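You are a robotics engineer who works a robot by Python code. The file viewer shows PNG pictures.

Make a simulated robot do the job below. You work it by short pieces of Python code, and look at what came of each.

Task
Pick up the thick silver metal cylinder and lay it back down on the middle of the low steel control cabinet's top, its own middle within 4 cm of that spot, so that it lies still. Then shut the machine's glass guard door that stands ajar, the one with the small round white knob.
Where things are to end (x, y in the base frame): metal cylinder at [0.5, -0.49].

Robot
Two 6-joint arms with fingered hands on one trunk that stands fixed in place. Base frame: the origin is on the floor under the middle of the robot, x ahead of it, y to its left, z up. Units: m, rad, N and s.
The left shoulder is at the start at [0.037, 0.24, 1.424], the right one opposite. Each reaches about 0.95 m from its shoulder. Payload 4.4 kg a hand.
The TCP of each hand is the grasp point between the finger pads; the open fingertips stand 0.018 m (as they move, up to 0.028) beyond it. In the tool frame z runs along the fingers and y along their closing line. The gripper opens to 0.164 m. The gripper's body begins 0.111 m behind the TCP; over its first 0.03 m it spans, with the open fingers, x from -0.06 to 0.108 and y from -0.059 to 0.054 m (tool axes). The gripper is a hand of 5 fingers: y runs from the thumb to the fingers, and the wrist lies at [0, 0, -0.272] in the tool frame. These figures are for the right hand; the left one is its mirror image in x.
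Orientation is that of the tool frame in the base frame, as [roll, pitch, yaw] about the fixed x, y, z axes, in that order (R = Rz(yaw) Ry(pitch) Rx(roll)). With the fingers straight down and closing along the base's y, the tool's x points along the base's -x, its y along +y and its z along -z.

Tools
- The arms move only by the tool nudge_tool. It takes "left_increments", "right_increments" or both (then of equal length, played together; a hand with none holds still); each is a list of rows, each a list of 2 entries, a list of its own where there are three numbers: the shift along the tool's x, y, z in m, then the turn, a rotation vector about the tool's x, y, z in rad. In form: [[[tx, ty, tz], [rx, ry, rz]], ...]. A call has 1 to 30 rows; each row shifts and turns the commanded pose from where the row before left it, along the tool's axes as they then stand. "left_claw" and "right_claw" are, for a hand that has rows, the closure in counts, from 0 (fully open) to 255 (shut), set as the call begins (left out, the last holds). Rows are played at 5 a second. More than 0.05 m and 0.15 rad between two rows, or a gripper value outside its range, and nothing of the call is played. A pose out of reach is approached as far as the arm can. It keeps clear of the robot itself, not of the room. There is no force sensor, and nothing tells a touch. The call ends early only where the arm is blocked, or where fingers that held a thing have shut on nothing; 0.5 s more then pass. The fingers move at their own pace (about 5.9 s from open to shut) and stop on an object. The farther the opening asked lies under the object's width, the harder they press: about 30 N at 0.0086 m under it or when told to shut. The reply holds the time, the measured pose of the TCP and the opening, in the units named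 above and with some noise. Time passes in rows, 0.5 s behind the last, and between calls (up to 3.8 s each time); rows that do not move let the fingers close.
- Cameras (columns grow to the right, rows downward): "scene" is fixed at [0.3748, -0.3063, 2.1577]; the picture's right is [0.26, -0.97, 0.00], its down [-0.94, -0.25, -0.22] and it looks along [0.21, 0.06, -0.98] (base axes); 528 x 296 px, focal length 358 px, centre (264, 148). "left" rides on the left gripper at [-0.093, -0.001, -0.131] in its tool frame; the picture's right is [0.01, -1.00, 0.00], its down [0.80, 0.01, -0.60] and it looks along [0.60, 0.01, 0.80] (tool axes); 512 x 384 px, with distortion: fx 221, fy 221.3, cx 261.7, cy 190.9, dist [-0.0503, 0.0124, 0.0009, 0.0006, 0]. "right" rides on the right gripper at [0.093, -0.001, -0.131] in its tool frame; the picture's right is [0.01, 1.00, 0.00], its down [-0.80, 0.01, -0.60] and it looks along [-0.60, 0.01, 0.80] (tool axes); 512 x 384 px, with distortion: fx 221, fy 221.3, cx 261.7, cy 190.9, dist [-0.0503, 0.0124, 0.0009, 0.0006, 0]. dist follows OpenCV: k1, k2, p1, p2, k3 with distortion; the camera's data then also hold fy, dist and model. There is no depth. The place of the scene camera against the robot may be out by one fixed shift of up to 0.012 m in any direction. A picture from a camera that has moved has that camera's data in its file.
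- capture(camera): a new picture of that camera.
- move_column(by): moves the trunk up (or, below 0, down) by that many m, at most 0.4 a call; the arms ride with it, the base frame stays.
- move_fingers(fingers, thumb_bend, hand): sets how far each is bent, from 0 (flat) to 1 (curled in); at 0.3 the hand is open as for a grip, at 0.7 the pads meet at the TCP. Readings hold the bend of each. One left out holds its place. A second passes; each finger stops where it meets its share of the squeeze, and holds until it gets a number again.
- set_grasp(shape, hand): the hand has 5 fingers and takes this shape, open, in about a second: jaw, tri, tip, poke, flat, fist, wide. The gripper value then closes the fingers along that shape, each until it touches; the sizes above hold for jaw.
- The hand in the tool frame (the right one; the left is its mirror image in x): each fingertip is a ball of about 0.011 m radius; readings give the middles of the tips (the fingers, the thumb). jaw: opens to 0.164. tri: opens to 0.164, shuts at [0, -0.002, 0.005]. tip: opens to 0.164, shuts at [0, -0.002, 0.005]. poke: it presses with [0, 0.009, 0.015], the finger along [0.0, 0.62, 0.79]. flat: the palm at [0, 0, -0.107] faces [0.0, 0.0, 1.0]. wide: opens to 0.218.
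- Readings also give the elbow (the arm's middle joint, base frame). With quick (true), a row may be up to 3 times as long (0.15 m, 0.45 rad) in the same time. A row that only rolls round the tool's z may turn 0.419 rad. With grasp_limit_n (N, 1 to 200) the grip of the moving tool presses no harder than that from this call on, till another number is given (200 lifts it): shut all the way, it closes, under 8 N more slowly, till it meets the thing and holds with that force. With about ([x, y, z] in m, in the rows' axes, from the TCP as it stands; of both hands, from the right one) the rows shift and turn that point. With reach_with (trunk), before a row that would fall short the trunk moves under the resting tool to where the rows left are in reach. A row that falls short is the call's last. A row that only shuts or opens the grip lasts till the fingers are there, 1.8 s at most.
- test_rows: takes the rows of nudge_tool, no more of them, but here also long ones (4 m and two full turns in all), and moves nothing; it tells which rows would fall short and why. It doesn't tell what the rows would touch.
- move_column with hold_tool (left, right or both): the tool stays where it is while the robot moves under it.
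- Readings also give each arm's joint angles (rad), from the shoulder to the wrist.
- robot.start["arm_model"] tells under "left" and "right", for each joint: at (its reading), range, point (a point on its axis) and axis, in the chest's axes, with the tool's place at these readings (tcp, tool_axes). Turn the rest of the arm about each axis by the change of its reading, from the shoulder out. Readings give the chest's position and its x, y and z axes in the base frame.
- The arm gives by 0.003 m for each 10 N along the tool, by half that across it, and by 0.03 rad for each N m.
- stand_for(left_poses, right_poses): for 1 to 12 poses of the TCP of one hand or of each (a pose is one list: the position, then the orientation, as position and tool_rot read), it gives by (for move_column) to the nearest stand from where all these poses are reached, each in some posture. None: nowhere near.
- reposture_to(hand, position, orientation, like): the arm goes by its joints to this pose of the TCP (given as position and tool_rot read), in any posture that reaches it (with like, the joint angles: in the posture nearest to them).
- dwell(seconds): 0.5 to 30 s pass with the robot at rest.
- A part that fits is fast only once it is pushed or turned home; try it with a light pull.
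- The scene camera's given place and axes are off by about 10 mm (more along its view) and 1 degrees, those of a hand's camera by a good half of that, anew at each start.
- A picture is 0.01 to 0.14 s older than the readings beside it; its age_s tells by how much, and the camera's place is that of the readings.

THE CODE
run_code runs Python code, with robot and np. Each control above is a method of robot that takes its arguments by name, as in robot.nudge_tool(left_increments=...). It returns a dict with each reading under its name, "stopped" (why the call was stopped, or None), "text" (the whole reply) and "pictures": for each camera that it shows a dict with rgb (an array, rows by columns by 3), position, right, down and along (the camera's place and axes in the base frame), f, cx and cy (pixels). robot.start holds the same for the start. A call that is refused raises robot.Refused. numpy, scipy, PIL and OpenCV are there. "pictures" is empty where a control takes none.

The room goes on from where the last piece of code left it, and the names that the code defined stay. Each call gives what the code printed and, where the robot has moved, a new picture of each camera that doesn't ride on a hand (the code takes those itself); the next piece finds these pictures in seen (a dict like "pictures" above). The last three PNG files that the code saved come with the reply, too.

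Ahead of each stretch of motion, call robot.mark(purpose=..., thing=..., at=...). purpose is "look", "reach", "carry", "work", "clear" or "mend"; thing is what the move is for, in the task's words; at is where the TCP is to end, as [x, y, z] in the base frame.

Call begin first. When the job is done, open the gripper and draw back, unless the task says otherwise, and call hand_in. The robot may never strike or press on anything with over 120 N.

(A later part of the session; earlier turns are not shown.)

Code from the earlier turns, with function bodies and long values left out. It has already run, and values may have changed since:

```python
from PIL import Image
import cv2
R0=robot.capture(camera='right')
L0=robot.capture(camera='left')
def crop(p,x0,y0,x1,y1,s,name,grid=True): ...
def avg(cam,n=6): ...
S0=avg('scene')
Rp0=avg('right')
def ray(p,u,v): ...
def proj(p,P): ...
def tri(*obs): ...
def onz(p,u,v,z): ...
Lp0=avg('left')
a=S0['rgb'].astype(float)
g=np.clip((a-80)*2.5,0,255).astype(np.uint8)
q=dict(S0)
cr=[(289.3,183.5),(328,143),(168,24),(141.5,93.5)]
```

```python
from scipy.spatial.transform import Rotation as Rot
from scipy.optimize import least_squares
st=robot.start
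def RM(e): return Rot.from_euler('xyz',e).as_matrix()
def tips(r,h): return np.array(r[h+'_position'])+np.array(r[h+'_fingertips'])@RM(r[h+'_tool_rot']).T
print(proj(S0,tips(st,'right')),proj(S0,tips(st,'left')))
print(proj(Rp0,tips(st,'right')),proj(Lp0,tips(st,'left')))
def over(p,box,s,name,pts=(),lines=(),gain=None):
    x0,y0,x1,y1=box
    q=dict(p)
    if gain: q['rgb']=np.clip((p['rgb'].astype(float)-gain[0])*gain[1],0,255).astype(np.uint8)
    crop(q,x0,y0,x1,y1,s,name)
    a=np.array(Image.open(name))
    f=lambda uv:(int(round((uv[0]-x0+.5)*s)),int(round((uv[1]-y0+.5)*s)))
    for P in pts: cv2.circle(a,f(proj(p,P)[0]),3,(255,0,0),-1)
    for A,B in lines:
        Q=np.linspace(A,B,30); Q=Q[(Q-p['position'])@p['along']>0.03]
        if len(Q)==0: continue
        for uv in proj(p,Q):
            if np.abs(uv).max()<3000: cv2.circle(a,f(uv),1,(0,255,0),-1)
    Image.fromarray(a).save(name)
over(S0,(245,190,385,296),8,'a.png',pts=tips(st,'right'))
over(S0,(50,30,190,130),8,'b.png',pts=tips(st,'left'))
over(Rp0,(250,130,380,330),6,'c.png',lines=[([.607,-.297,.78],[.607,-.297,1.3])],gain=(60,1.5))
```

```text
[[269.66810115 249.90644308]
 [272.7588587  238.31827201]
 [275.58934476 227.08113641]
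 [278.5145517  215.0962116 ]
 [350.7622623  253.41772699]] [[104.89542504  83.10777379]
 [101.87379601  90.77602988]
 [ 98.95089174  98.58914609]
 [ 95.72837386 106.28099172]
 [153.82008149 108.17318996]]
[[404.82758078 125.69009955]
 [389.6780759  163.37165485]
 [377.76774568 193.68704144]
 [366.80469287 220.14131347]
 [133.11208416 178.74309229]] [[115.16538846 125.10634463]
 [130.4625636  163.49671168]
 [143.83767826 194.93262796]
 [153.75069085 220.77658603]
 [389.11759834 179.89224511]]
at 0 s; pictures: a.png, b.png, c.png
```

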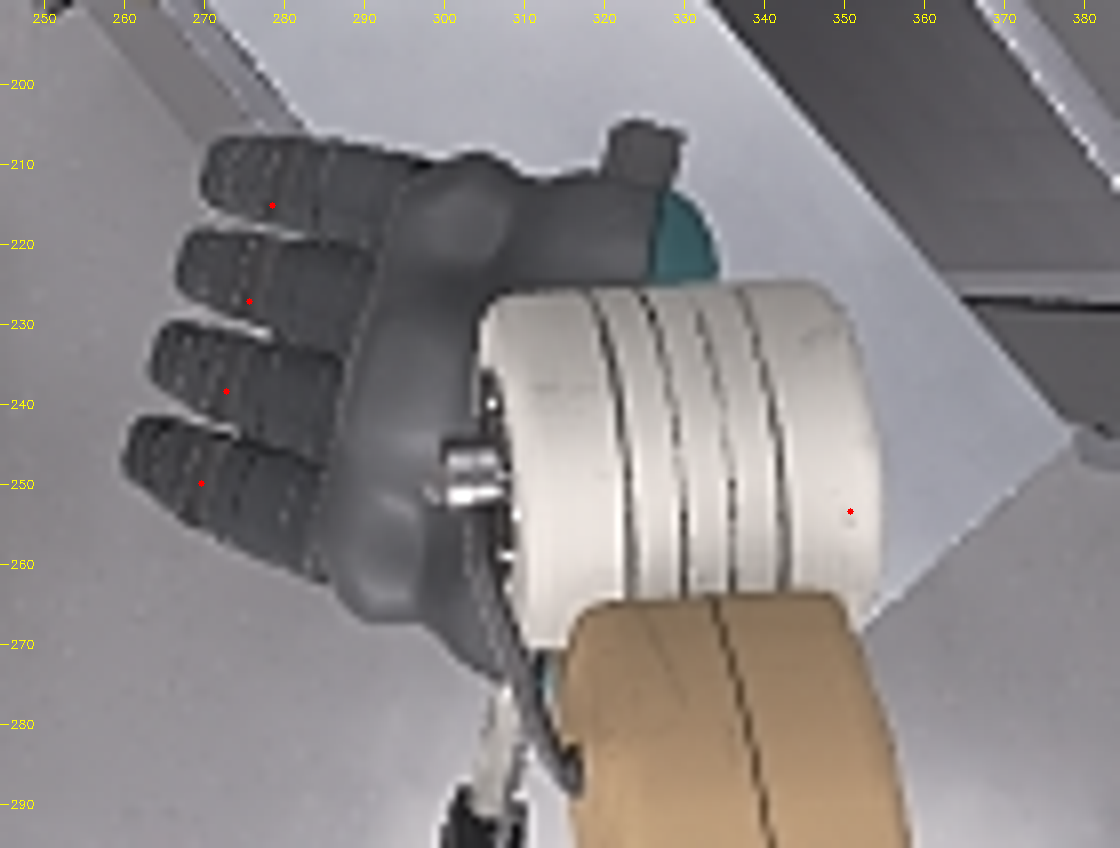

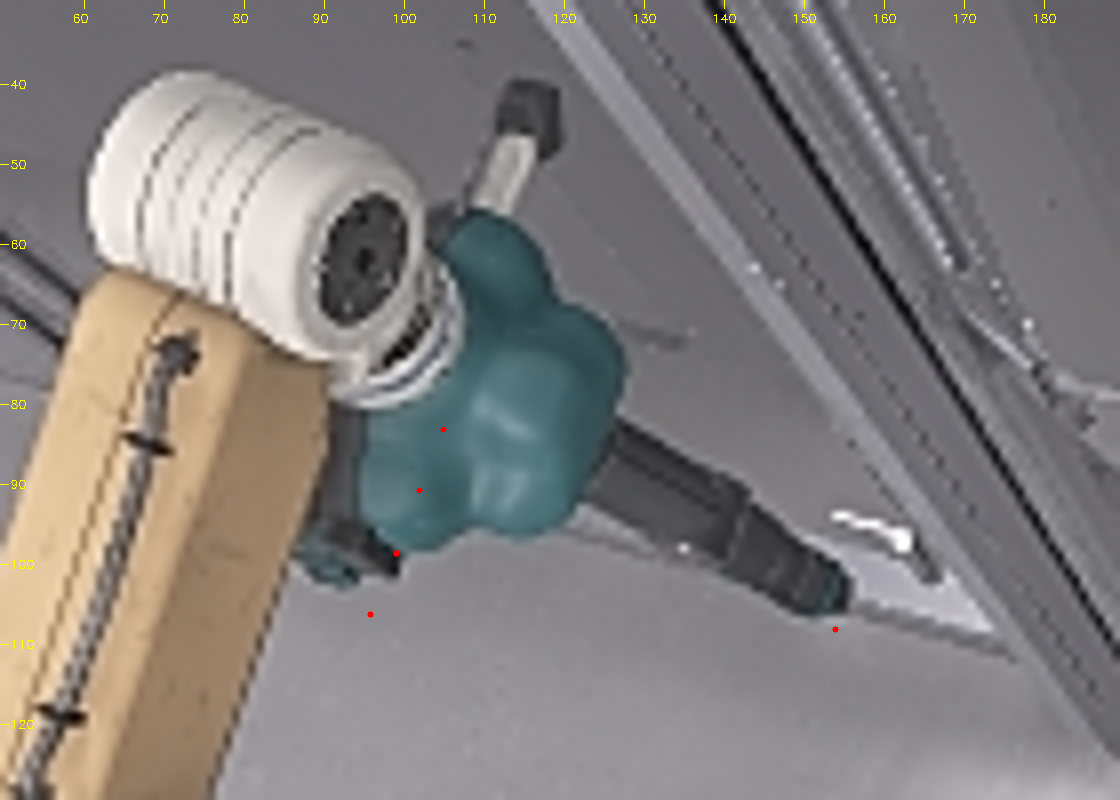

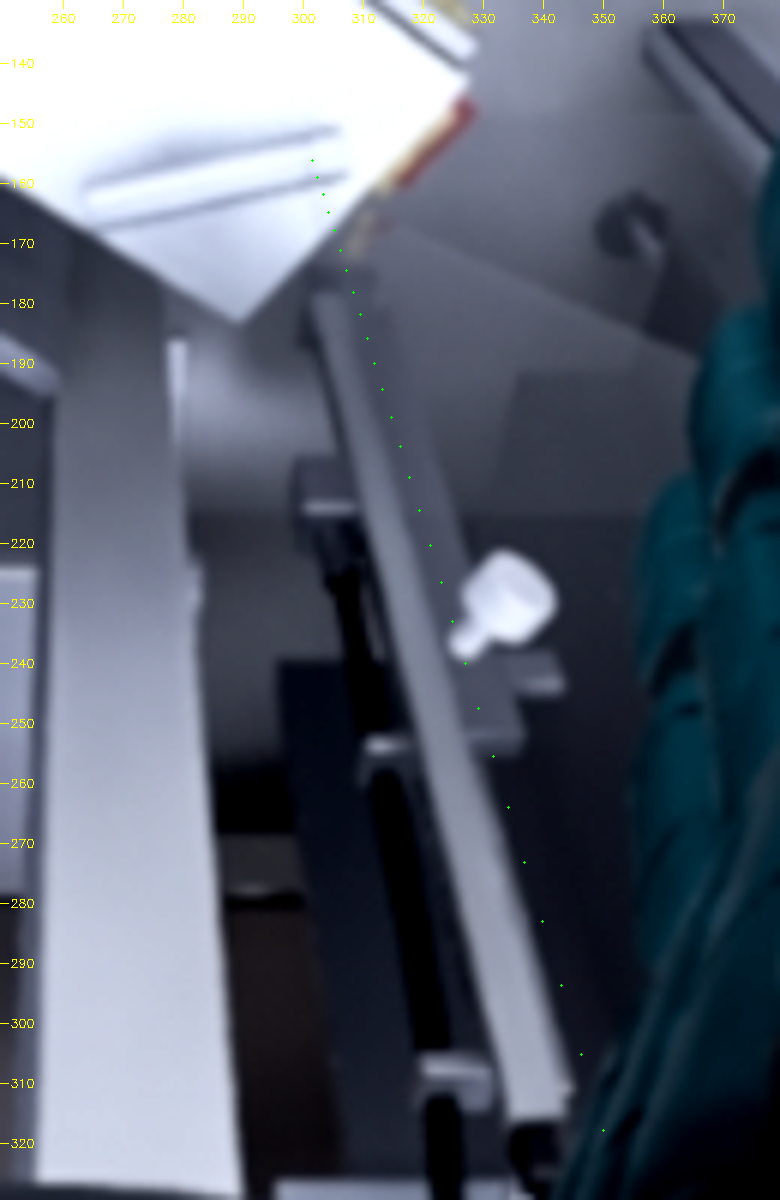

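```python
def adj(p,x):
    q=dict(p); R=Rot.from_rotvec(x[3:6]).as_matrix()
    q['position']=p['position']+x[:3]
    for k in ('right','down','along'): q[k]=R@p[k]
    return q
PW=[onz(Rp0,*cr[0],.75),onz(Rp0,*cr[1],.75),onz(Rp0,*cr[3],.75),tips(st,'left')[4],Lp0['position']+[0.006,0,0.008],tips(st,'right')[3],tips(st,'right')[0]]
UV=np.array([(288.7,138),(252.3,167.3),(379.5,244.5),(152,103.2),(115.5,44),(276,210.5),(267,246)]); W=np.array([.7,.7,.9,1,2,2,2])[:,None]
f=lambda x:np.r_[((proj(adj(S0,x),np.array(PW))-UV)/W).ravel(),x[:3]/0.01,x[3:]/0.015]
sol=least_squares(f,np.zeros(6)); xs=sol.x; print(xs.round(4),sol.fun.round(1))
Sc=adj(S0,xs)
print('rail left near',tri((Sc,317.3,125),(Rp0,259,192)),'far',tri((Sc,321,122.5),(Rp0,257.5,196)))
print('rail right',tri((Sc,393,222),(Rp0,143.5,118.5)))
print('knob',tri((Sc,272.5,149),(Rp0,334.5,229)))
for uv in [(276.5,145),(280,141),(282,135)]: print('stem',tri((Sc,*uv),(Rp0,327,237)))
print('cyl L',tri((Sc,270.3,163.3),(Rp0,307,154.5)),onz(Sc,270.3,163.3,.765),onz(Rp0,307,154.7,.765))
print('cyl R',tri((Sc,306.2,164.3),(Rp0,263.5,164.5)),onz(Sc,306.2,164.3,.765),onz(Rp0,263.5,164.5,.765))
print('corner',tri((Sc,275.5,163.5),(Rp0,301,156.5)))
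def az(p,uvs):
    return [round(float(np.degrees(np.arctan2(*ray(p,*uv)[1][[1,0]]))),2) for uv in uvs]
def vint(p,a,q,b):
    d1=np.array([np.cos(np.radians(a)),np.sin(np.radians(a))]);d2=np.array([np.cos(np.radians(b)),np.sin(np.radians(b))])
    t=np.linalg.solve(np.c_[d1,-d2],q['position'][:2]-p['position'][:2]); return (p['position'][:2]+t[0]*d1).round(3)
print('post left',az(Sc,[(293,140),(304,110),(324.5,60),(348,0)]),az(Rp0,[(278,186),(285,270),(290,328)]))
print('post right',az(Sc,[(302,151),(317.3,125),(355,68),(397,0)]),az(Rp0,[(258,200),(255,250),(252,325)]))
print('door edge',az(Sc,[(275.5,163.5),(284,134),(292,105),(297,86),(318,5)]),Sc['position'])
print('post 2',az(Sc,[(365,223),(435,222),(527,221)]),az(Rp0,[(158,105),(143,118),(0,232)]))
for z in (.7,.75,.78,.8,.85,.9): print(z,onz(Sc,183,77.5,z),onz(Sc,303,110,z),onz(Sc,184,83,z),onz(Sc,317.3,125,z),onz(Rp0,259,192,z),onz(Sc,391.5,222.5,z),onz(Rp0,144.5,117,z))
```

```text
[ 0.      0.0008 -0.0045 -0.0122  0.0082  0.0152] [-0.  -0.1 -1.1  1.   1.1 -0.8 -0.2 -1.4  1.6  1.7 -0.2  0.4 -0.4 -0.
  0.   0.1 -0.4 -0.8  0.5  1. ]
rail left near (array([ 0.8504, -0.4298,  0.6469]), [0.0015, 0.0015]) far (array([ 0.8599, -0.4385,  0.6636]), [0.0012, 0.0012])
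rail right (array([ 0.5297, -0.8256,  0.6648]), [0.001, 0.001])
knob (array([ 0.5969, -0.2796,  1.1014]), [0.0001, 0.0001])
stem (array([ 0.612 , -0.2904,  1.1075]), [0.0026, 0.0026])
stem (array([ 0.6261, -0.2915,  1.098 ]), [0.0037, 0.0037])
stem (array([ 0.6477, -0.288 ,  1.0814]), [0.0086, 0.0086])
cyl L (array([ 0.6099, -0.2775,  0.7635]), [0.0011, 0.0011]) [ 0.6103 -0.2784  0.765 ] [ 0.6093 -0.2768  0.765 ]
cyl R (array([ 0.6443, -0.4157,  0.7703]), [0.0007, 0.0007]) [ 0.6451 -0.4155  0.765 ] [ 0.6475 -0.4163  0.765 ]
corner (array([ 0.6136, -0.2975,  0.7707]), [0.001, 0.001])
post left [-5.66, -5.4, -5.84, -5.87] [7.96, 7.55, 7.46]
post right [-14.25, -14.49, -15.88, -16.03] [-0.8, -1.42, -1.62]
door edge [1.71, 0.97, 0.77, 0.78, 0.88] [ 0.37481403 -0.30548466  2.15322178]
post 2 [-73.63, -73.54, -73.56] [-58.83, -58.32, -58.12]
0.7 [0.8802 0.1874 0.7   ] [ 0.8808 -0.3493  0.7   ] [0.8574 0.1753 0.7   ] [ 0.8333 -0.424   0.7   ] [ 0.8107 -0.4309  0.7   ] [ 0.5231 -0.8071  0.7   ] [ 0.5124 -0.8027  0.7   ]
0.75 [0.8628 0.1705 0.75  ] [ 0.8634 -0.3478  0.75  ] [0.8408 0.1587 0.75  ] [ 0.8176 -0.4199  0.75  ] [ 0.773  -0.4306  0.75  ] [ 0.518  -0.7898  0.75  ] [ 0.4958 -0.776   0.75  ]
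0.78 [0.8524 0.1603 0.78  ] [ 0.853  -0.3469  0.78  ] [0.8308 0.1488 0.78  ] [ 0.8081 -0.4175  0.78  ] [ 0.7503 -0.4304  0.78  ] [ 0.5149 -0.7795  0.78  ] [ 0.4859 -0.7599  0.78  ]
0.8 [0.8455 0.1535 0.8   ] [ 0.846  -0.3463  0.8   ] [0.8242 0.1422 0.8   ] [ 0.8018 -0.4158  0.8   ] [ 0.7353 -0.4303  0.8   ] [ 0.5129 -0.7726  0.8   ] [ 0.4793 -0.7492  0.8   ]
0.85 [0.8281 0.1366 0.85  ] [ 0.8286 -0.3448  0.85  ] [0.8076 0.1256 0.85  ] [ 0.786  -0.4118  0.85  ] [ 0.6975 -0.43    0.85  ] [ 0.5078 -0.7553  0.85  ] [ 0.4628 -0.7225  0.85  ]
0.9 [0.8107 0.1196 0.9   ] [ 0.8112 -0.3433  0.9   ] [0.791  0.1091 0.9   ] [ 0.7702 -0.4077  0.9   ] [ 0.6598 -0.4297  0.9   ] [ 0.5027 -0.7381  0.9   ] [ 0.4463 -0.6958  0.9   ]
at 0 s; pictures: none, as the robot has not moved
```

```python
AM=robot.start['arm_model']
def fk(h,q,cp,ca):
    m=AM[h]; R=np.eye(3); t=np.zeros(3); pts=[]; axs=[]
    for i in range(7):
        p=np.array(m['point'][i]); a=np.array(m['axis'][i]); pts.append(R@p+t); axs.append(R@a)
        if np.linalg.norm(a)<.1: continue
        Ri=Rot.from_rotvec(a/np.linalg.norm(a)*(q[i]-m['at'][i])).as_matrix()
        t=R@(p-Ri@p)+t; R=R@Ri
    C=np.array(ca).T; cp=np.array(cp)
    return cp+C@(R@np.array(m['tcp'])+t), C@R@np.array(m['tool_axes']).T, cp+np.array(pts)@C.T, np.array(axs)@C.T
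cp0=np.array(st['chest position']); ca0=np.array(st['chest axes'])
print(fk('right',st['right_joint angles'],cp0,ca0)[:3])
IDX=[0,1,3,4,5,6]
def ik(h,P,R,q0,cp,ca=ca0,lim=True):
    rg=np.array(AM[h]['range'])[IDX]
    def f(x):
        q=np.zeros(7);q[IDX]=x; p,r,_,_=fk(h,q,cp,ca)
        return np.r_[p-P,0.3*Rot.from_matrix(r@R.T).as_rotvec()]
    x0=np.array(q0)[IDX]
    s=least_squares(f,np.clip(x0,rg[:,0]+1e-4,rg[:,1]-1e-4),bounds=(rg[:,0],rg[:,1]),max_nfev=60) if lim else least_squares(f,x0,max_nfev=60)
    q=np.zeros(7);q[IDX]=s.x; return q,np.linalg.norm(s.fun)
def Rdown(az):
    x=np.array([np.cos(az),np.sin(az),0]); z=np.array([0,0,-1.]); return np.c_[x,np.cross(z,x),z]
azg=np.arctan2(-0.968,0.25); Pg=np.array([0.636,-0.378,0.775])
rng=np.random.default_rng(0)
def allik(h,P,R,cp,n=25):
    out=[];rg=np.array(AM[h]['range'])
    for k in range(n):
        q,e=ik(h,P,R,rng.uniform(rg[:,0],rg[:,1]),cp)
        if e<1e-3 and not any(np.abs(q-o).max()<.05 for o in out): out.append(q)
    return out
for dz in (-0.1,-0.15,-0.2,-0.3,-0.4):
    cp=cp0+[0,0,dz]
    for q in allik('right',Pg,Rdown(azg),cp): print(dz,q.round(2),'elbow',fk('right',q,cp,ca0)[2][3].round(2))
e=Rot.from_matrix(Rdown(azg)).as_euler('xyz')
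print(robot.stand_for(right_poses=[list(Pg)+list(e)]))
```

```text
(array([ 0.36497318, -0.42513379,  1.27585211]), array([[-0.99998793, -0.00151697,  0.00800073],
       [-0.00156716,  1.00000651, -0.00200061],
       [-0.00790223, -0.00199715, -0.99999626]]), array([[ 0.02007644, -0.1715044 ,  1.4160649 ],
       [ 0.01817111, -0.24350452,  1.41616992],
       [ 0.02235619, -0.32095412,  1.48848565],
       [ 0.06287113, -0.50260233,  1.65454327],
       [ 0.16894113, -0.49162481,  1.63238649],
       [ 0.36285014, -0.42457741,  1.54777801],
       [ 0.36333116, -0.42466746,  1.49277251]]))
-0.1 [ 0.86  0.37  0.    0.5  -2.79  1.39 -0.38] elbow [ 0.32 -0.33  1.13]
-0.1 [ 0.86  0.37  0.    0.5   0.35 -1.39  2.76] elbow [ 0.32 -0.33  1.13]
-0.15 [ 0.81  0.4   0.    0.75 -2.77  1.58 -0.33] elbow [ 0.31 -0.34  1.07]
-0.15 [ 0.81  0.4   0.    0.75  0.37 -1.58  2.81] elbow [ 0.31 -0.34  1.07]
-0.2 [ 0.81  0.43  0.    0.89  0.4  -1.72  2.85] elbow [ 0.31 -0.35  1.03]
-0.2 [ 0.81  0.44  0.    0.89 -2.74  1.72 -0.3 ] elbow [ 0.31 -0.35  1.03]
-0.3 [ 0.87  0.5   0.    1.05 -2.68  1.94 -0.24] elbow [ 0.32 -0.37  0.95]
-0.3 [ 0.87  0.5   0.    1.05  0.46 -1.94  2.9 ] elbow [ 0.32 -0.37  0.95]
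{'stopped': None, 'text': 'by: -0.3', 'by': -0.3, 'pictures': {}}
at 0 s; pictures: scene
```

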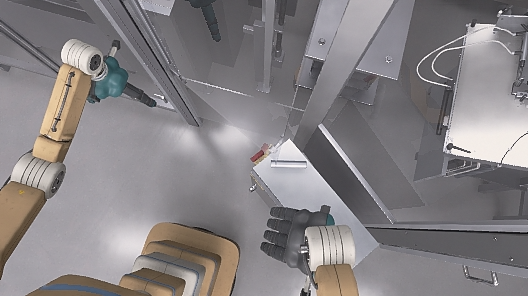

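```python
from scipy.spatial.transform import Slerp
C=np.array([0.628,-0.347,0.765]); ax=np.array([np.cos(azg),np.sin(azg),0])
def ease(t): return t*t*(3-2*t)
def rows_from(P0,R0,poses):
    rows=[]
    for P,R in poses:
        rows.append([(R0.T@(P-P0)).tolist(),Rot.from_matrix(R0.T@R).as_rotvec().tolist()]); P0,R0=P,R
    return rows
def rint(Ra,Rb,t): return Ra@Rot.from_rotvec(t*Rot.from_matrix(Ra.T@Rb).as_rotvec()).as_matrix()
def bez(pts,t):
    pts=[np.array(p,float) for p in pts]
    while len(pts)>1: pts=[(1-t)*a+t*b for a,b in zip(pts,pts[1:])]
    return pts[0]
def segd(p,a,b):
    t=np.clip((p-a)@(b-a)/((b-a)@(b-a)),0,1); return np.linalg.norm(p-a-t[:,None]*(b-a),axis=1)
DE=np.array([.615,-.302]); DH=np.array([.83,.145])
def handpts(w=0.111): return np.array([[x,y,z] for x in np.linspace(-.064,.064,5) for y in np.linspace(-w,w,9) for z in (-.173,-.08,.018)]+[[.11,0,-.131]])
def check(poses,q,cp,w=.111,step=1):
    for i,(P,R) in enumerate(poses):
        q,e=ik('right',P,R,q,cp,lim=False); pts=fk('right',q,cp,ca0)[2]
        H=P+handpts(w)@R.T
        fa=np.linspace(pts[3],pts[5],10)
        if i%step==0 or i==len(poses)-1: print(i,P.round(3),q.round(2),round(e,4),'elb',pts[3].round(2),'door hand %.3f arm axis %.3f'%(segd(H[:,:2],DE,DH).min(),segd(fa[:,:2],DE,DH).min()))
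    return q
dz=-0.18
P0=np.array(st['right_position'])+[0,0,dz]; Rs=RM(st['right_tool_rot']); Rg=Rdown(azg)
Ppre=C+0.06*ax; Ppre[2]=0.86
def approach(P0,Rs,N=22): return [(bez([P0,[0.58,-0.46,1.03],Ppre],ease((i+1)/N)),rint(Rs,Rg,ease(min(1,(i+1)/(N-2))))) for i in range(N)]
q=check(approach(P0,Rs),st['right_joint angles'],cp0+[0,0,dz],step=2)
for a in (azg,np.radians(-100),np.radians(-124.5)):
    Pp=np.array([.5,-.49,.775])+0.032*Rdown(a)[:,0]
    check([(Pp,Rdown(a))],q,cp0+[0,0,dz])
```

```text
0 [ 0.374 -0.426  1.091] [-0.17  2.42  0.    2.   -0.82  1.1   1.82] 0.0 elb [ 0.08 -0.48  1.49] door hand 0.179 arm axis 0.270
2 [ 0.392 -0.429  1.085] [-0.28  2.52  0.    1.93 -0.71  1.02  1.62] 0.0 elb [ 0.1  -0.45  1.51] door hand 0.172 arm axis 0.256
4 [ 0.424 -0.433  1.074] [-0.43  2.66  0.    1.82 -0.52  0.94  1.28] 0.0 elb [ 0.15 -0.42  1.52] door hand 0.157 arm axis 0.231
6 [ 0.463 -0.437  1.056] [-0.6   2.8   0.    1.67 -0.31  0.9   0.89] 0.0 elb [ 0.19 -0.38  1.51] door hand 0.135 arm axis 0.203
8 [ 0.504 -0.439  1.032] [-0.78  2.91  0.    1.5  -0.12  0.91  0.5 ] 0.0 elb [ 0.24 -0.35  1.48] door hand 0.111 arm axis 0.176
10 [ 0.544 -0.438  1.003] [-0.95  3.01  0.    1.32  0.04  0.94  0.15] 0.0 elb [ 0.28 -0.34  1.44] door hand 0.089 arm axis 0.153
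12 [ 0.578 -0.433  0.97 ] [-1.11  3.08  0.    1.13  0.15  0.98 -0.15] 0.0 elb [ 0.31 -0.32  1.4 ] door hand 0.072 arm axis 0.136
14 [ 0.605 -0.426  0.935] [-1.26  3.15  0.    0.94  0.23  1.02 -0.38] 0.0 elb [ 0.33 -0.32  1.35] door hand 0.061 arm axis 0.119
16 [ 0.624 -0.418  0.903] [-1.4   3.2   0.    0.76  0.29  1.07 -0.53] 0.0 elb [ 0.34 -0.31  1.31] door hand 0.053 arm axis 0.106
18 [ 0.636 -0.41   0.877] [-1.52  3.23  0.    0.59  0.31  1.12 -0.6 ] 0.0 elb [ 0.35 -0.31  1.26] door hand 0.047 arm axis 0.097
20 [ 0.642 -0.406  0.862] [-1.6   3.25  0.    0.46  0.33  1.16 -0.59] 0.0 elb [ 0.34 -0.31  1.24] door hand 0.043 arm axis 0.092
21 [ 0.643 -0.405  0.86 ] [-1.62  3.25  0.    0.43  0.33  1.17 -0.58] 0.0 elb [ 0.34 -0.31  1.23] door hand 0.043 arm axis 0.091
0 [ 0.508 -0.521  0.775] [-1.54  3.05  0.    1.05  0.41  0.71 -0.99] 0.0 elb [ 0.33 -0.37  1.28] door hand 0.130 arm axis 0.238
0 [ 0.494 -0.522  0.775] [-1.51  3.03  0.    1.13  0.41  0.66 -0.58] 0.0 elb [ 0.32 -0.38  1.29] door hand 0.173 arm axis 0.245
0 [ 0.482 -0.516  0.775] [-1.47  3.02  0.    1.21  0.41  0.61 -0.18] 0.0 elb [ 0.32 -0.38  1.3 ] door hand 0.188 arm axis 0.249
at 0 s; pictures: none, as the robot has not moved
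```

```python
q0=np.array(st['right_joint angles'])
WA=np.array([.85,-.43]);WB=np.array([.53,-.826])
print('post2',vint(Sc,-73.6,Rp0,-58.3), az(Sc,[(381,245),(527,268)]),az(Sc,[(381,248),(527,279)]),az(Rp0,[(148,78),(0,142)]),az(Rp0,[(150,69),(0,124)]))
def jsim(qa,qb,cp,n=11):
    Pa=fk('right',qa,cp,ca0)[0];Pb=fk('right',qb,cp,ca0)[0]
    for t in np.linspace(0,1,n):
        P,R,pts,_=fk('right',qa+(qb-qa)*t,cp,ca0); H=P+handpts()@R.T
        print('%.1f'%t,P.round(2),'z',R[:,2].round(2),'x',R[:,0].round(2),'wr',pts[5].round(2),'elb',pts[3].round(2),'dev %.2f door %.2f wall %.2f'%(segd(P[None],Pa,Pb)[0],segd(H[:,:2],DE,DH).min(),segd(H[:,:2],WA,WB).min()))
for Pt in ([.60,-.43,1.06],[.50,-.42,1.08]):
  for q in allik('right',np.array(Pt),Rg,cp0):
    print(Pt,q.round(2)); jsim(q0,q,cp0)
```

```text
post2 [ 0.529 -0.831] [-83.84, -83.36] [-85.19, -85.6] [-70.6, -71.06] [-73.74, -73.96]
[0.6, -0.43, 1.06] [ 0.75  0.6   0.    1.16 -2.58  1.95 -0.26]
0.0 [ 0.36 -0.43  1.28] z [ 0.01 -0.   -1.  ] x [-1.   -0.   -0.01] wr [ 0.36 -0.42  1.55] elb [ 0.06 -0.5   1.65] dev 0.00 door 0.19 wall 0.26
0.1 [ 0.4  -0.47  1.29] z [ 0.12 -0.01 -0.99] x [-0.97 -0.21 -0.12] wr [ 0.37 -0.46  1.56] elb [ 0.05 -0.54  1.61] dev 0.05 door 0.18 wall 0.20
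0.2 [ 0.43 -0.51  1.29] z [ 0.22 -0.02 -0.98] x [-0.9  -0.39 -0.19] wr [ 0.37 -0.5   1.56] elb [ 0.05 -0.57  1.56] dev 0.10 door 0.18 wall 0.15
0.3 [ 0.46 -0.55  1.29] z [ 0.28 -0.04 -0.96] x [-0.81 -0.54 -0.22] wr [ 0.38 -0.54  1.55] elb [ 0.06 -0.59  1.5 ] dev 0.14 door 0.20 wall 0.11
0.4 [ 0.48 -0.58  1.27] z [ 0.32 -0.05 -0.95] x [-0.72 -0.66 -0.21] wr [ 0.39 -0.56  1.52] elb [ 0.08 -0.59  1.45] dev 0.17 door 0.21 wall 0.08
0.5 [ 0.5  -0.59  1.24] z [ 0.33 -0.05 -0.94] x [-0.62 -0.77 -0.17] wr [ 0.41 -0.58  1.5 ] elb [ 0.1  -0.59  1.4 ] dev 0.18 door 0.23 wall 0.05
0.6 [ 0.53 -0.6   1.2 ] z [ 0.31 -0.05 -0.95] x [-0.5  -0.85 -0.12] wr [ 0.44 -0.58  1.46] elb [ 0.13 -0.57  1.35] dev 0.18 door 0.23 wall 0.03
0.7 [ 0.55 -0.58  1.16] z [ 0.26 -0.03 -0.96] x [-0.37 -0.93 -0.07] wr [ 0.48 -0.57  1.42] elb [ 0.17 -0.55  1.31] dev 0.16 door 0.22 wall 0.01
0.8 [ 0.57 -0.55  1.12] z [ 0.19 -0.01 -0.98] x [-0.19 -0.98 -0.02] wr [ 0.52 -0.54  1.39] elb [ 0.21 -0.51  1.27] dev 0.12 door 0.18 wall 0.01
0.9 [ 0.59 -0.5   1.09] z [ 0.1   0.   -0.99] x [ 0.02 -1.    0.  ] wr [ 0.56 -0.5   1.36] elb [ 0.25 -0.46  1.25] dev 0.07 door 0.13 wall 0.04
1.0 [ 0.6  -0.43  1.06] z [-0.  0. -1.] x [ 0.25 -0.97  0.  ] wr [ 0.6  -0.43  1.33] elb [ 0.29 -0.41  1.24] dev 0.00 door 0.06 wall 0.08
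[0.6, -0.43, 1.06] [ 0.75  0.6   0.    1.16  0.56 -1.95  2.88]
0.0 [ 0.36 -0.43  1.28] z [ 0.01 -0.   -1.  ] x [-1.   -0.   -0.01] wr [ 0.36 -0.42  1.55] elb [ 0.06 -0.5   1.65] dev 0.00 door 0.19 wall 0.26
0.1 [ 0.48 -0.37  1.33] z [ 0.4   0.34 -0.85] x [-0.91  0.29 -0.31] wr [ 0.37 -0.46  1.56] elb [ 0.05 -0.54  1.61] dev 0.12 door 0.06 wall 0.22
0.2 [ 0.57 -0.37  1.43] z [ 0.72  0.49 -0.48] x [-0.68  0.65 -0.35] wr [ 0.37 -0.5   1.56] elb [ 0.05 -0.57  1.56] dev 0.25 door 0.01 wall 0.17
0.3 [ 0.63 -0.43  1.53] z [ 0.91  0.41 -0.06] x [-0.41  0.9  -0.11] wr [ 0.38 -0.54  1.55] elb [ 0.06 -0.59  1.5 ] dev 0.37 door 0.04 wall 0.10
0.4 [ 0.65 -0.53  1.59] z [0.96 0.12 0.25] x [-0.19  0.93  0.3 ] wr [ 0.39 -0.56  1.52] elb [ 0.08 -0.59  1.45] dev 0.44 door 0.14 wall 0.02
0.5 [ 0.66 -0.65  1.58] z [ 0.91 -0.26  0.32] x [-0.05  0.7   0.72] wr [ 0.41 -0.58  1.5 ] elb [ 0.1  -0.59  1.4 ] dev 0.48 door 0.20 wall 0.00
0.6 [ 0.66 -0.74  1.5 ] z [ 0.81 -0.57  0.14] x [0.02 0.26 0.97] wr [ 0.44 -0.58  1.46] elb [ 0.13 -0.57  1.35] dev 0.48 door 0.24 wall 0.02
0.7 [ 0.66 -0.76  1.36] z [ 0.68 -0.69 -0.22] x [ 0.07 -0.24  0.97] wr [ 0.48 -0.57  1.42] elb [ 0.17 -0.55  1.31] dev 0.43 door 0.25 wall 0.00
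0.8 [ 0.66 -0.7   1.22] z [ 0.53 -0.59 -0.61] x [ 0.13 -0.66  0.74] wr [ 0.52 -0.54  1.39] elb [ 0.21 -0.51  1.27] dev 0.32 door 0.21 wall 0.00
0.9 [ 0.64 -0.58  1.11] z [ 0.3  -0.32 -0.9 ] x [ 0.19 -0.9   0.38] wr [ 0.56 -0.5   1.36] elb [ 0.25 -0.46  1.25] dev 0.17 door 0.15 wall 0.00
1.0 [ 0.6  -0.43  1.06] z [-0.  0. -1.] x [ 0.25 -0.97  0.  ] wr [ 0.6  -0.43  1.33] elb [ 0.29 -0.41  1.24] dev 0.00 door 0.06 wall 0.08
at 0 s; pictures: none, as the robot has not moved
```

```python
def handpts(w=0.111):
    p=[[x,y,z] for x in np.linspace(-.064,.064,5) for y in np.linspace(-.06,max(w,.06),7) for z in (-.173,-.08,.018)]
    p+=[[x,-max(w,.06),z] for x in(-.016,.016) for z in (-.06,.018)]+[[.115,y,-.135] for y in(-.015,.015)]
    return np.array(p)
qg=np.array([0.75,0.6,0,1.16,-2.58,1.95,-0.26])
for x in (.45,.48,.51,.54):
  for y in (-.36,-.39,-.42):
    for z in (.93,.98,1.02):
        Pt=np.array([x,y,z]); q,e=ik('right',Pt,Rg,qg,cp0)
        if e>1e-3: continue
        d=[];w=[];dev=[]
        for t in np.linspace(0,1,21):
            P,R,pts,_=fk('right',q0+(q-q0)*t,cp0,ca0);H=P+handpts()@R.T
            d.append(segd(H[:,:2],DE,DH).min());w.append(segd(H[:,:2],WA,WB).min());dev.append(segd(P[None],np.array(st['right_position']),Pt)[0])
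        print(Pt,q.round(2),'door %.3f wall %.3f dev %.3f'%(min(d),min(w),max(dev)))
```

```text
[ 0.45 -0.36  0.93] [ 0.23  0.44  0.    1.72 -2.67  1.93 -0.11] door 0.063 wall 0.160 dev 0.124
[ 0.45 -0.39  0.93] [ 0.23  0.52  0.    1.69 -2.59  1.89 -0.12] door 0.076 wall 0.153 dev 0.119
[ 0.45 -0.39  0.98] [ 0.27  0.59  0.    1.77 -2.5   1.99 -0.05] door 0.076 wall 0.171 dev 0.103
[ 0.45 -0.42  0.93] [ 0.22  0.6   0.    1.65 -2.53  1.84 -0.14] door 0.097 wall 0.144 dev 0.115
[ 0.45 -0.42  0.98] [ 0.26  0.67  0.    1.73 -2.43  1.94 -0.07] door 0.097 wall 0.162 dev 0.099
[ 0.45 -0.42  1.02] [ 0.29  0.73  0.    1.78 -2.34  2.   -0.01] door 0.097 wall 0.174 dev 0.088
[ 0.48 -0.36  0.93] [ 0.31  0.43  0.    1.61 -2.69  1.91 -0.14] door 0.035 wall 0.134 dev 0.137
[ 0.48 -0.39  0.93] [ 0.31  0.5   0.    1.58 -2.62  1.87 -0.15] door 0.055 wall 0.126 dev 0.134
[ 0.48 -0.39  0.98] [ 0.34  0.56  0.    1.66 -2.54  1.98 -0.09] door 0.055 wall 0.144 dev 0.118
[ 0.48 -0.42  0.93] [ 0.3   0.57  0.    1.54 -2.56  1.83 -0.18] door 0.081 wall 0.117 dev 0.132
[ 0.48 -0.42  0.98] [ 0.34  0.63  0.    1.62 -2.48  1.93 -0.12] door 0.081 wall 0.135 dev 0.115
[ 0.48 -0.42  1.02] [ 0.37  0.69  0.    1.67 -2.41  2.   -0.06] door 0.081 wall 0.146 dev 0.104
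[ 0.51 -0.36  0.93] [ 0.39  0.42  0.    1.5  -2.71  1.88 -0.16] door 0.015 wall 0.107 dev 0.153
[ 0.51 -0.36  0.98] [ 0.43  0.47  0.    1.58 -2.65  1.99 -0.11] door 0.015 wall 0.123 dev 0.137
[ 0.51 -0.39  0.93] [ 0.39  0.48  0.    1.46 -2.65  1.84 -0.19] door 0.045 wall 0.099 dev 0.151
[ 0.51 -0.39  0.98] [ 0.42  0.54  0.    1.55 -2.58  1.95 -0.13] door 0.045 wall 0.116 dev 0.134
[ 0.51 -0.42  0.93] [ 0.39  0.55  0.    1.42 -2.6   1.81 -0.22] door 0.075 wall 0.088 dev 0.150
[ 0.51 -0.42  0.98] [ 0.42  0.6   0.    1.51 -2.53  1.91 -0.16] door 0.075 wall 0.106 dev 0.132
[ 0.51 -0.42  1.02] [ 0.45  0.65  0.    1.56 -2.47  1.99 -0.12] door 0.075 wall 0.117 dev 0.121
[ 0.54 -0.36  0.93] [ 0.47  0.41  0.    1.37 -2.73  1.84 -0.19] door 0.028 wall 0.078 dev 0.172
[ 0.54 -0.36  0.98] [ 0.51  0.45  0.    1.46 -2.68  1.95 -0.15] door 0.028 wall 0.095 dev 0.154
[ 0.54 -0.39  0.93] [ 0.47  0.47  0.    1.33 -2.68  1.81 -0.22] door 0.035 wall 0.069 dev 0.171
[ 0.54 -0.39  0.98] [ 0.5   0.51  0.    1.42 -2.62  1.92 -0.17] door 0.035 wall 0.086 dev 0.153
[ 0.54 -0.39  1.02] [ 0.54  0.55  0.    1.48 -2.57  2.   -0.14] door 0.035 wall 0.097 dev 0.141
[ 0.54 -0.42  0.93] [ 0.48  0.52  0.    1.28 -2.63  1.78 -0.26] door 0.053 wall 0.058 dev 0.172
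[ 0.54 -0.42  0.98] [ 0.5   0.57  0.    1.38 -2.58  1.89 -0.21] door 0.053 wall 0.076 dev 0.153
[ 0.54 -0.42  1.02] [ 0.53  0.61  0.    1.43 -2.52  1.97 -0.17] door 0.053 wall 0.087 dev 0.141
at 0 s; pictures: none, as the robot has not moved
```

```python
Pt=np.array([.51,-.42,1.0]); q,e=ik('right',Pt,Rg,qg,cp0)
robot.mark(purpose='reach',thing='thick silver metal cylinder',at=[0.636,-0.378,0.775])
r=robot.reposture_to(hand='right',position=Pt.tolist(),orientation=Rot.from_matrix(Rg).as_euler('xyz').tolist(),like=q.tolist())
print(r['text'])
Rp1=avg('right'); r1=r
CL=np.array([.610,-.277,.765]);CR=np.array([.646,-.416,.765])
over(Rp1,(0,0,512,384),3,'a.png',pts=[CL,CR,[.597,-.28,1.10]]+PW[:2],lines=[([*DE,.78],[*DE,1.3]),([*DE,.78],[*DH,.78])])
```

```text
t: 5.2
left_position: [0.6546, 0.2412, 1.0376]
left_tool_rot: [3.14, -0.002, -3.141]
left_opening: 0.1642
left_shape: jaw
left_bend: [0.3, 0.3]
left_fingertips: [[-0.0428, 0.0928, 0.0064], [-0.0143, 0.0928, 0.0062], [0.0143, 0.0923, 0.006], [0.0425, 0.0928, 0.0056], [0.0, -0.0964, 0.0025]]
left_joint angles: [0.89, 0.244, 0.0, 1.068, 0.283, -1.925, 1.717]
left_elbow: [0.3313, 0.2792, 1.2267]
right_position: [0.5104, -0.4198, 0.9994]
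right_tool_rot: [3.14, -0.002, -1.32]
right_opening: 0.164
right_shape: jaw
right_bend: [0.3, 0.3]
right_fingertips: [[0.0421, 0.093, 0.0071], [0.014, 0.0926, 0.0068], [-0.0135, 0.0926, 0.0065], [-0.0432, 0.0928, 0.007], [0.0001, -0.0967, 0.0048]]
right_joint angles: [0.414, 0.639, 0.0, 1.578, -2.48, 1.963, -0.119]
right_elbow: [0.189, -0.4389, 1.171]
trunk travel left (down, up): [-0.668, 0.074]
chest position: [0.0099, -0.0024, 1.415]
chest axes: [[1.0, 0.0, -0.0083], [0.0, 1.0, 0.0014], [0.0083, -0.0014, 1.0]]
at 5 s; pictures: scene, a.png
```

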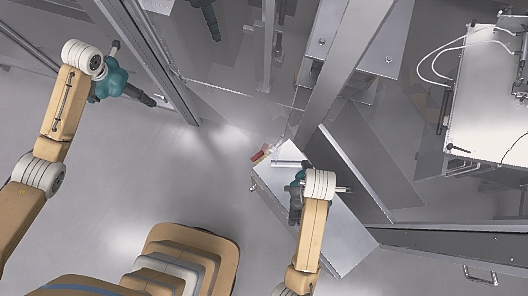

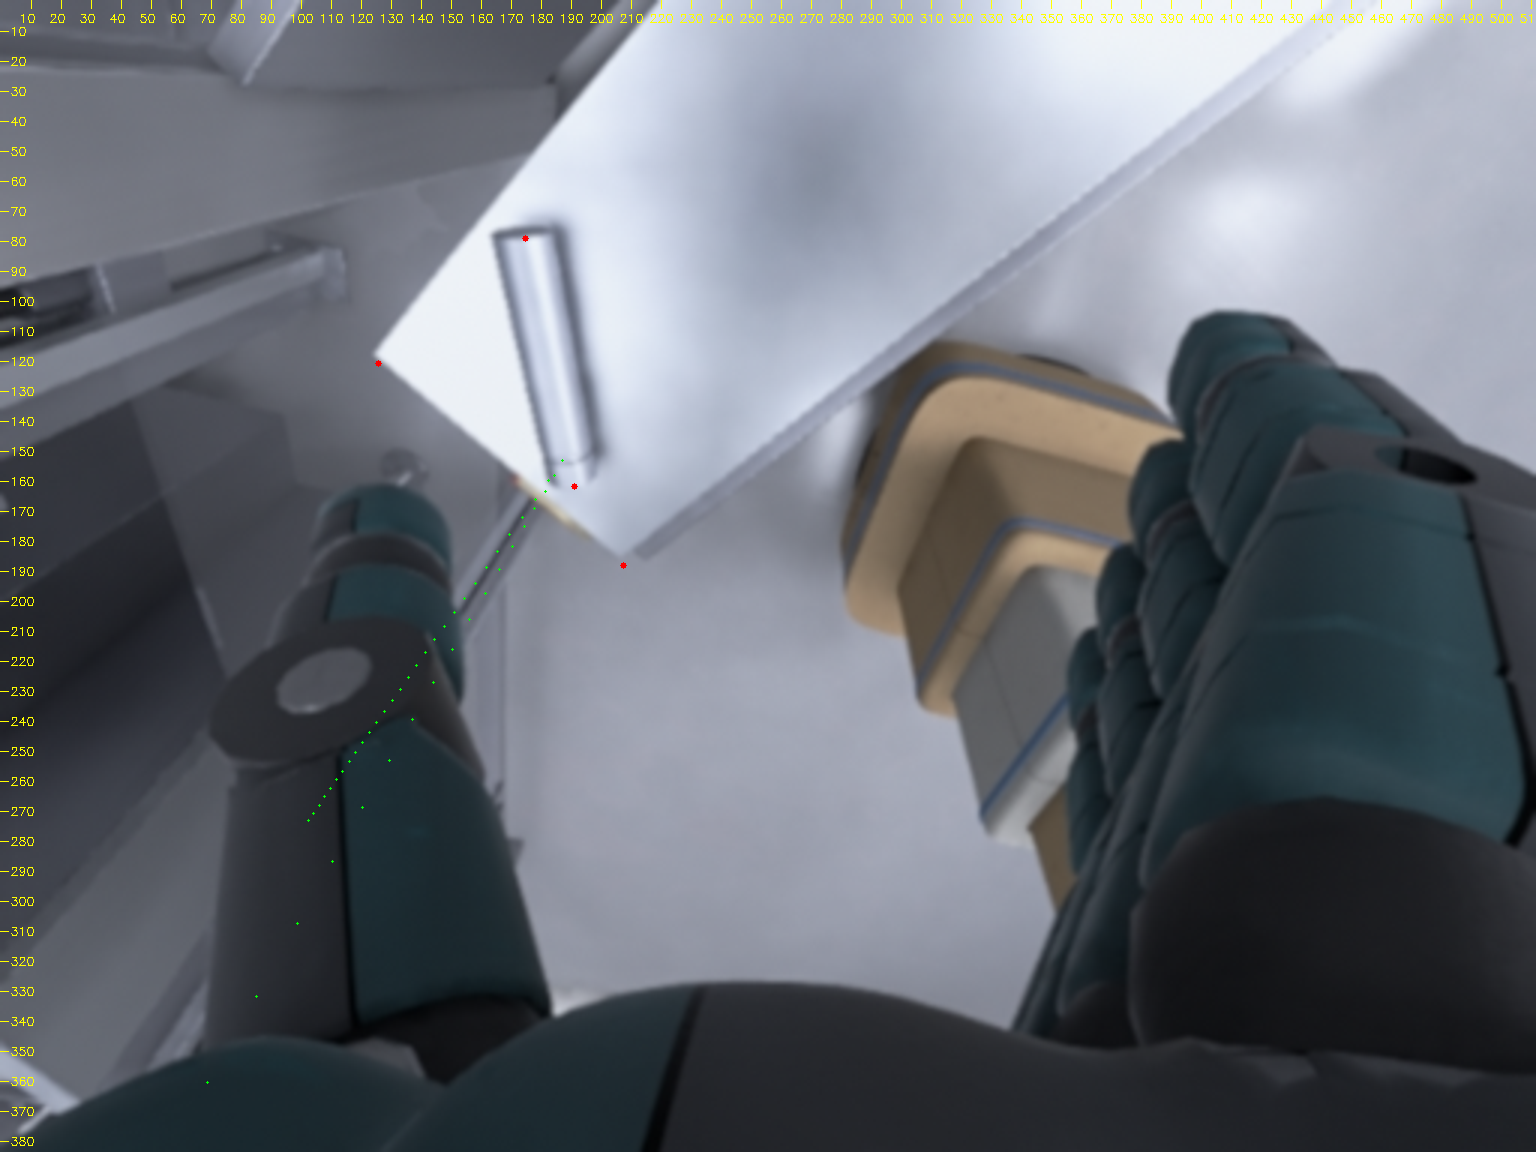

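```python
Rp1=avg('right',12)
over(Rp1,(110,60,230,230),7,'a.png')
over(Rp1,(150,125,220,195),14,'b.png',gain=(120,1.9))
S1=adj(avg('scene',12),xs)
over(S1,(250,120,310,175),18,'c.png',gain=(110,1.9))
```

```text
at 5 s; pictures: a.png, b.png, c.png
```

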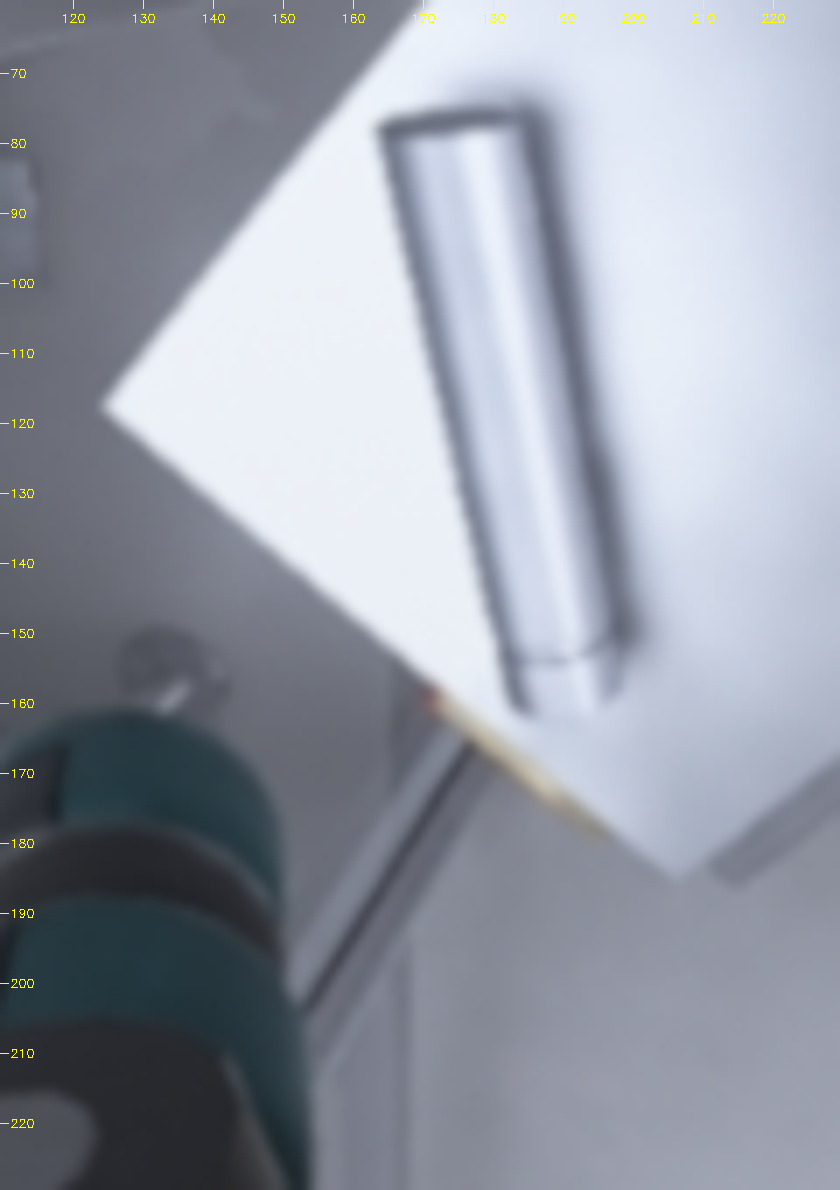

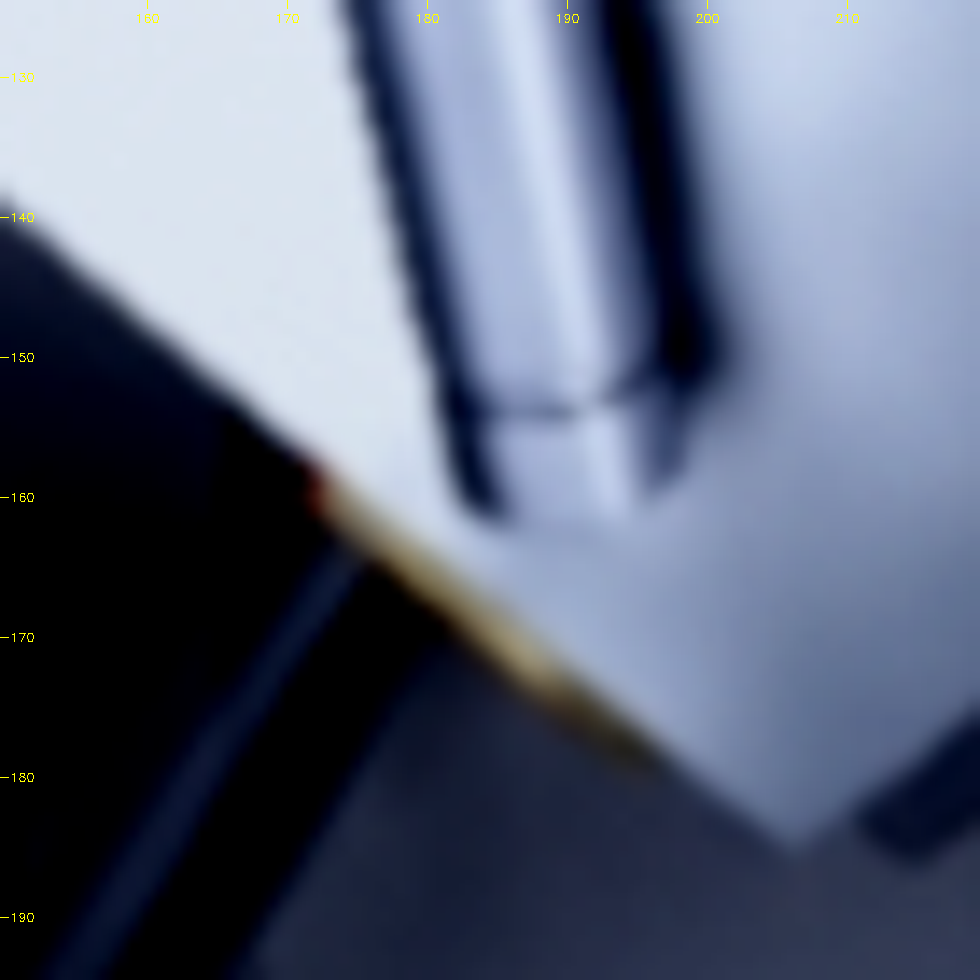

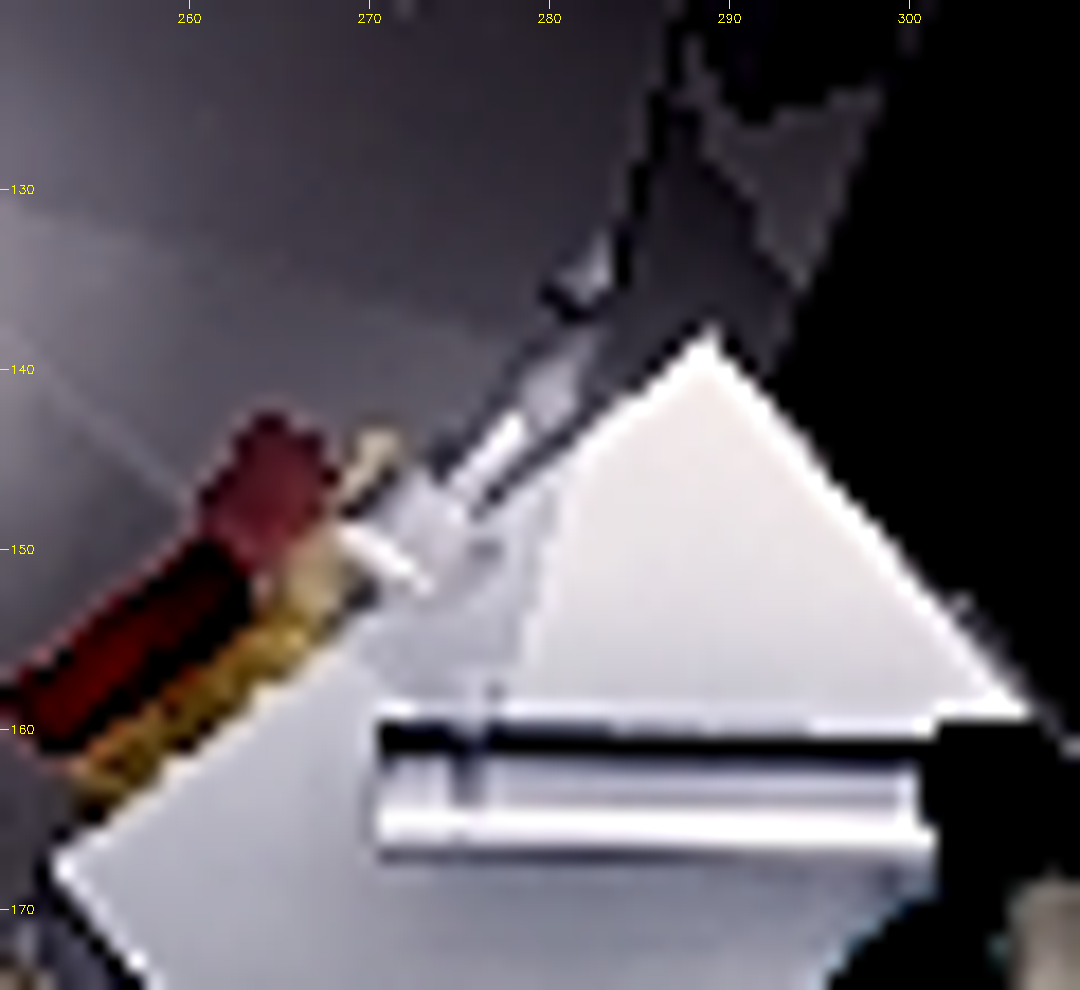

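```python
r=robot.move_column(by=-0.14); r2=r
print(r['text'])
Rp2=avg('right',12); Lp2=avg('left',12); S2raw=avg('scene',12); S2=adj(S2raw,xs)
over(Rp2,(0,0,512,384),3,'a.png',pts=[CL,CR]+PW[:2],lines=[([*DE,.78],[*DE,1.3]),([*DE,.78],[*DH,.78])])
over(Lp2,(0,0,512,384),3,'b.png',pts=[CL,CR]+PW[:2],lines=[([*DE,.78],[*DE,1.3]),([*DE,.78],[*DH,.78])])
over(S2,(130,20,330,180),6,'c.png')
```

```text
t: 7.4
left_position: [0.6522, 0.2414, 0.899]
left_tool_rot: [3.14, 0.0, -3.141]
left_opening: 0.1642
left_shape: jaw
left_bend: [0.3, 0.3]
left_fingertips: [[-0.0428, 0.0928, 0.0064], [-0.0143, 0.0928, 0.0062], [0.0143, 0.0923, 0.006], [0.0425, 0.0928, 0.0056], [0.0, -0.0964, 0.0025]]
left_joint angles: [0.892, 0.25, 0.0, 1.089, 0.284, -1.934, 1.721]
left_elbow: [0.332, 0.2809, 1.085]
right_position: [0.5093, -0.4208, 0.8609]
right_tool_rot: [-3.141, -0.002, -1.319]
right_opening: 0.164
right_shape: jaw
right_bend: [0.3, 0.3]
right_fingertips: [[0.0421, 0.093, 0.0071], [0.014, 0.0926, 0.0068], [-0.0135, 0.0926, 0.0065], [-0.0432, 0.0928, 0.007], [0.0001, -0.0967, 0.0048]]
right_joint angles: [0.417, 0.648, 0.0, 1.59, -2.468, 1.965, -0.112]
right_elbow: [0.1924, -0.4427, 1.0345]
trunk travel left (down, up): [-0.528, 0.214]
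chest position: [0.0138, -0.002, 1.2744]
chest axes: [[0.9998, 0.0, -0.0205], [0.0, 1.0, 0.0013], [0.0205, -0.0013, 0.9998]]
at 7 s; pictures: scene, a.png, b.png, c.png
```

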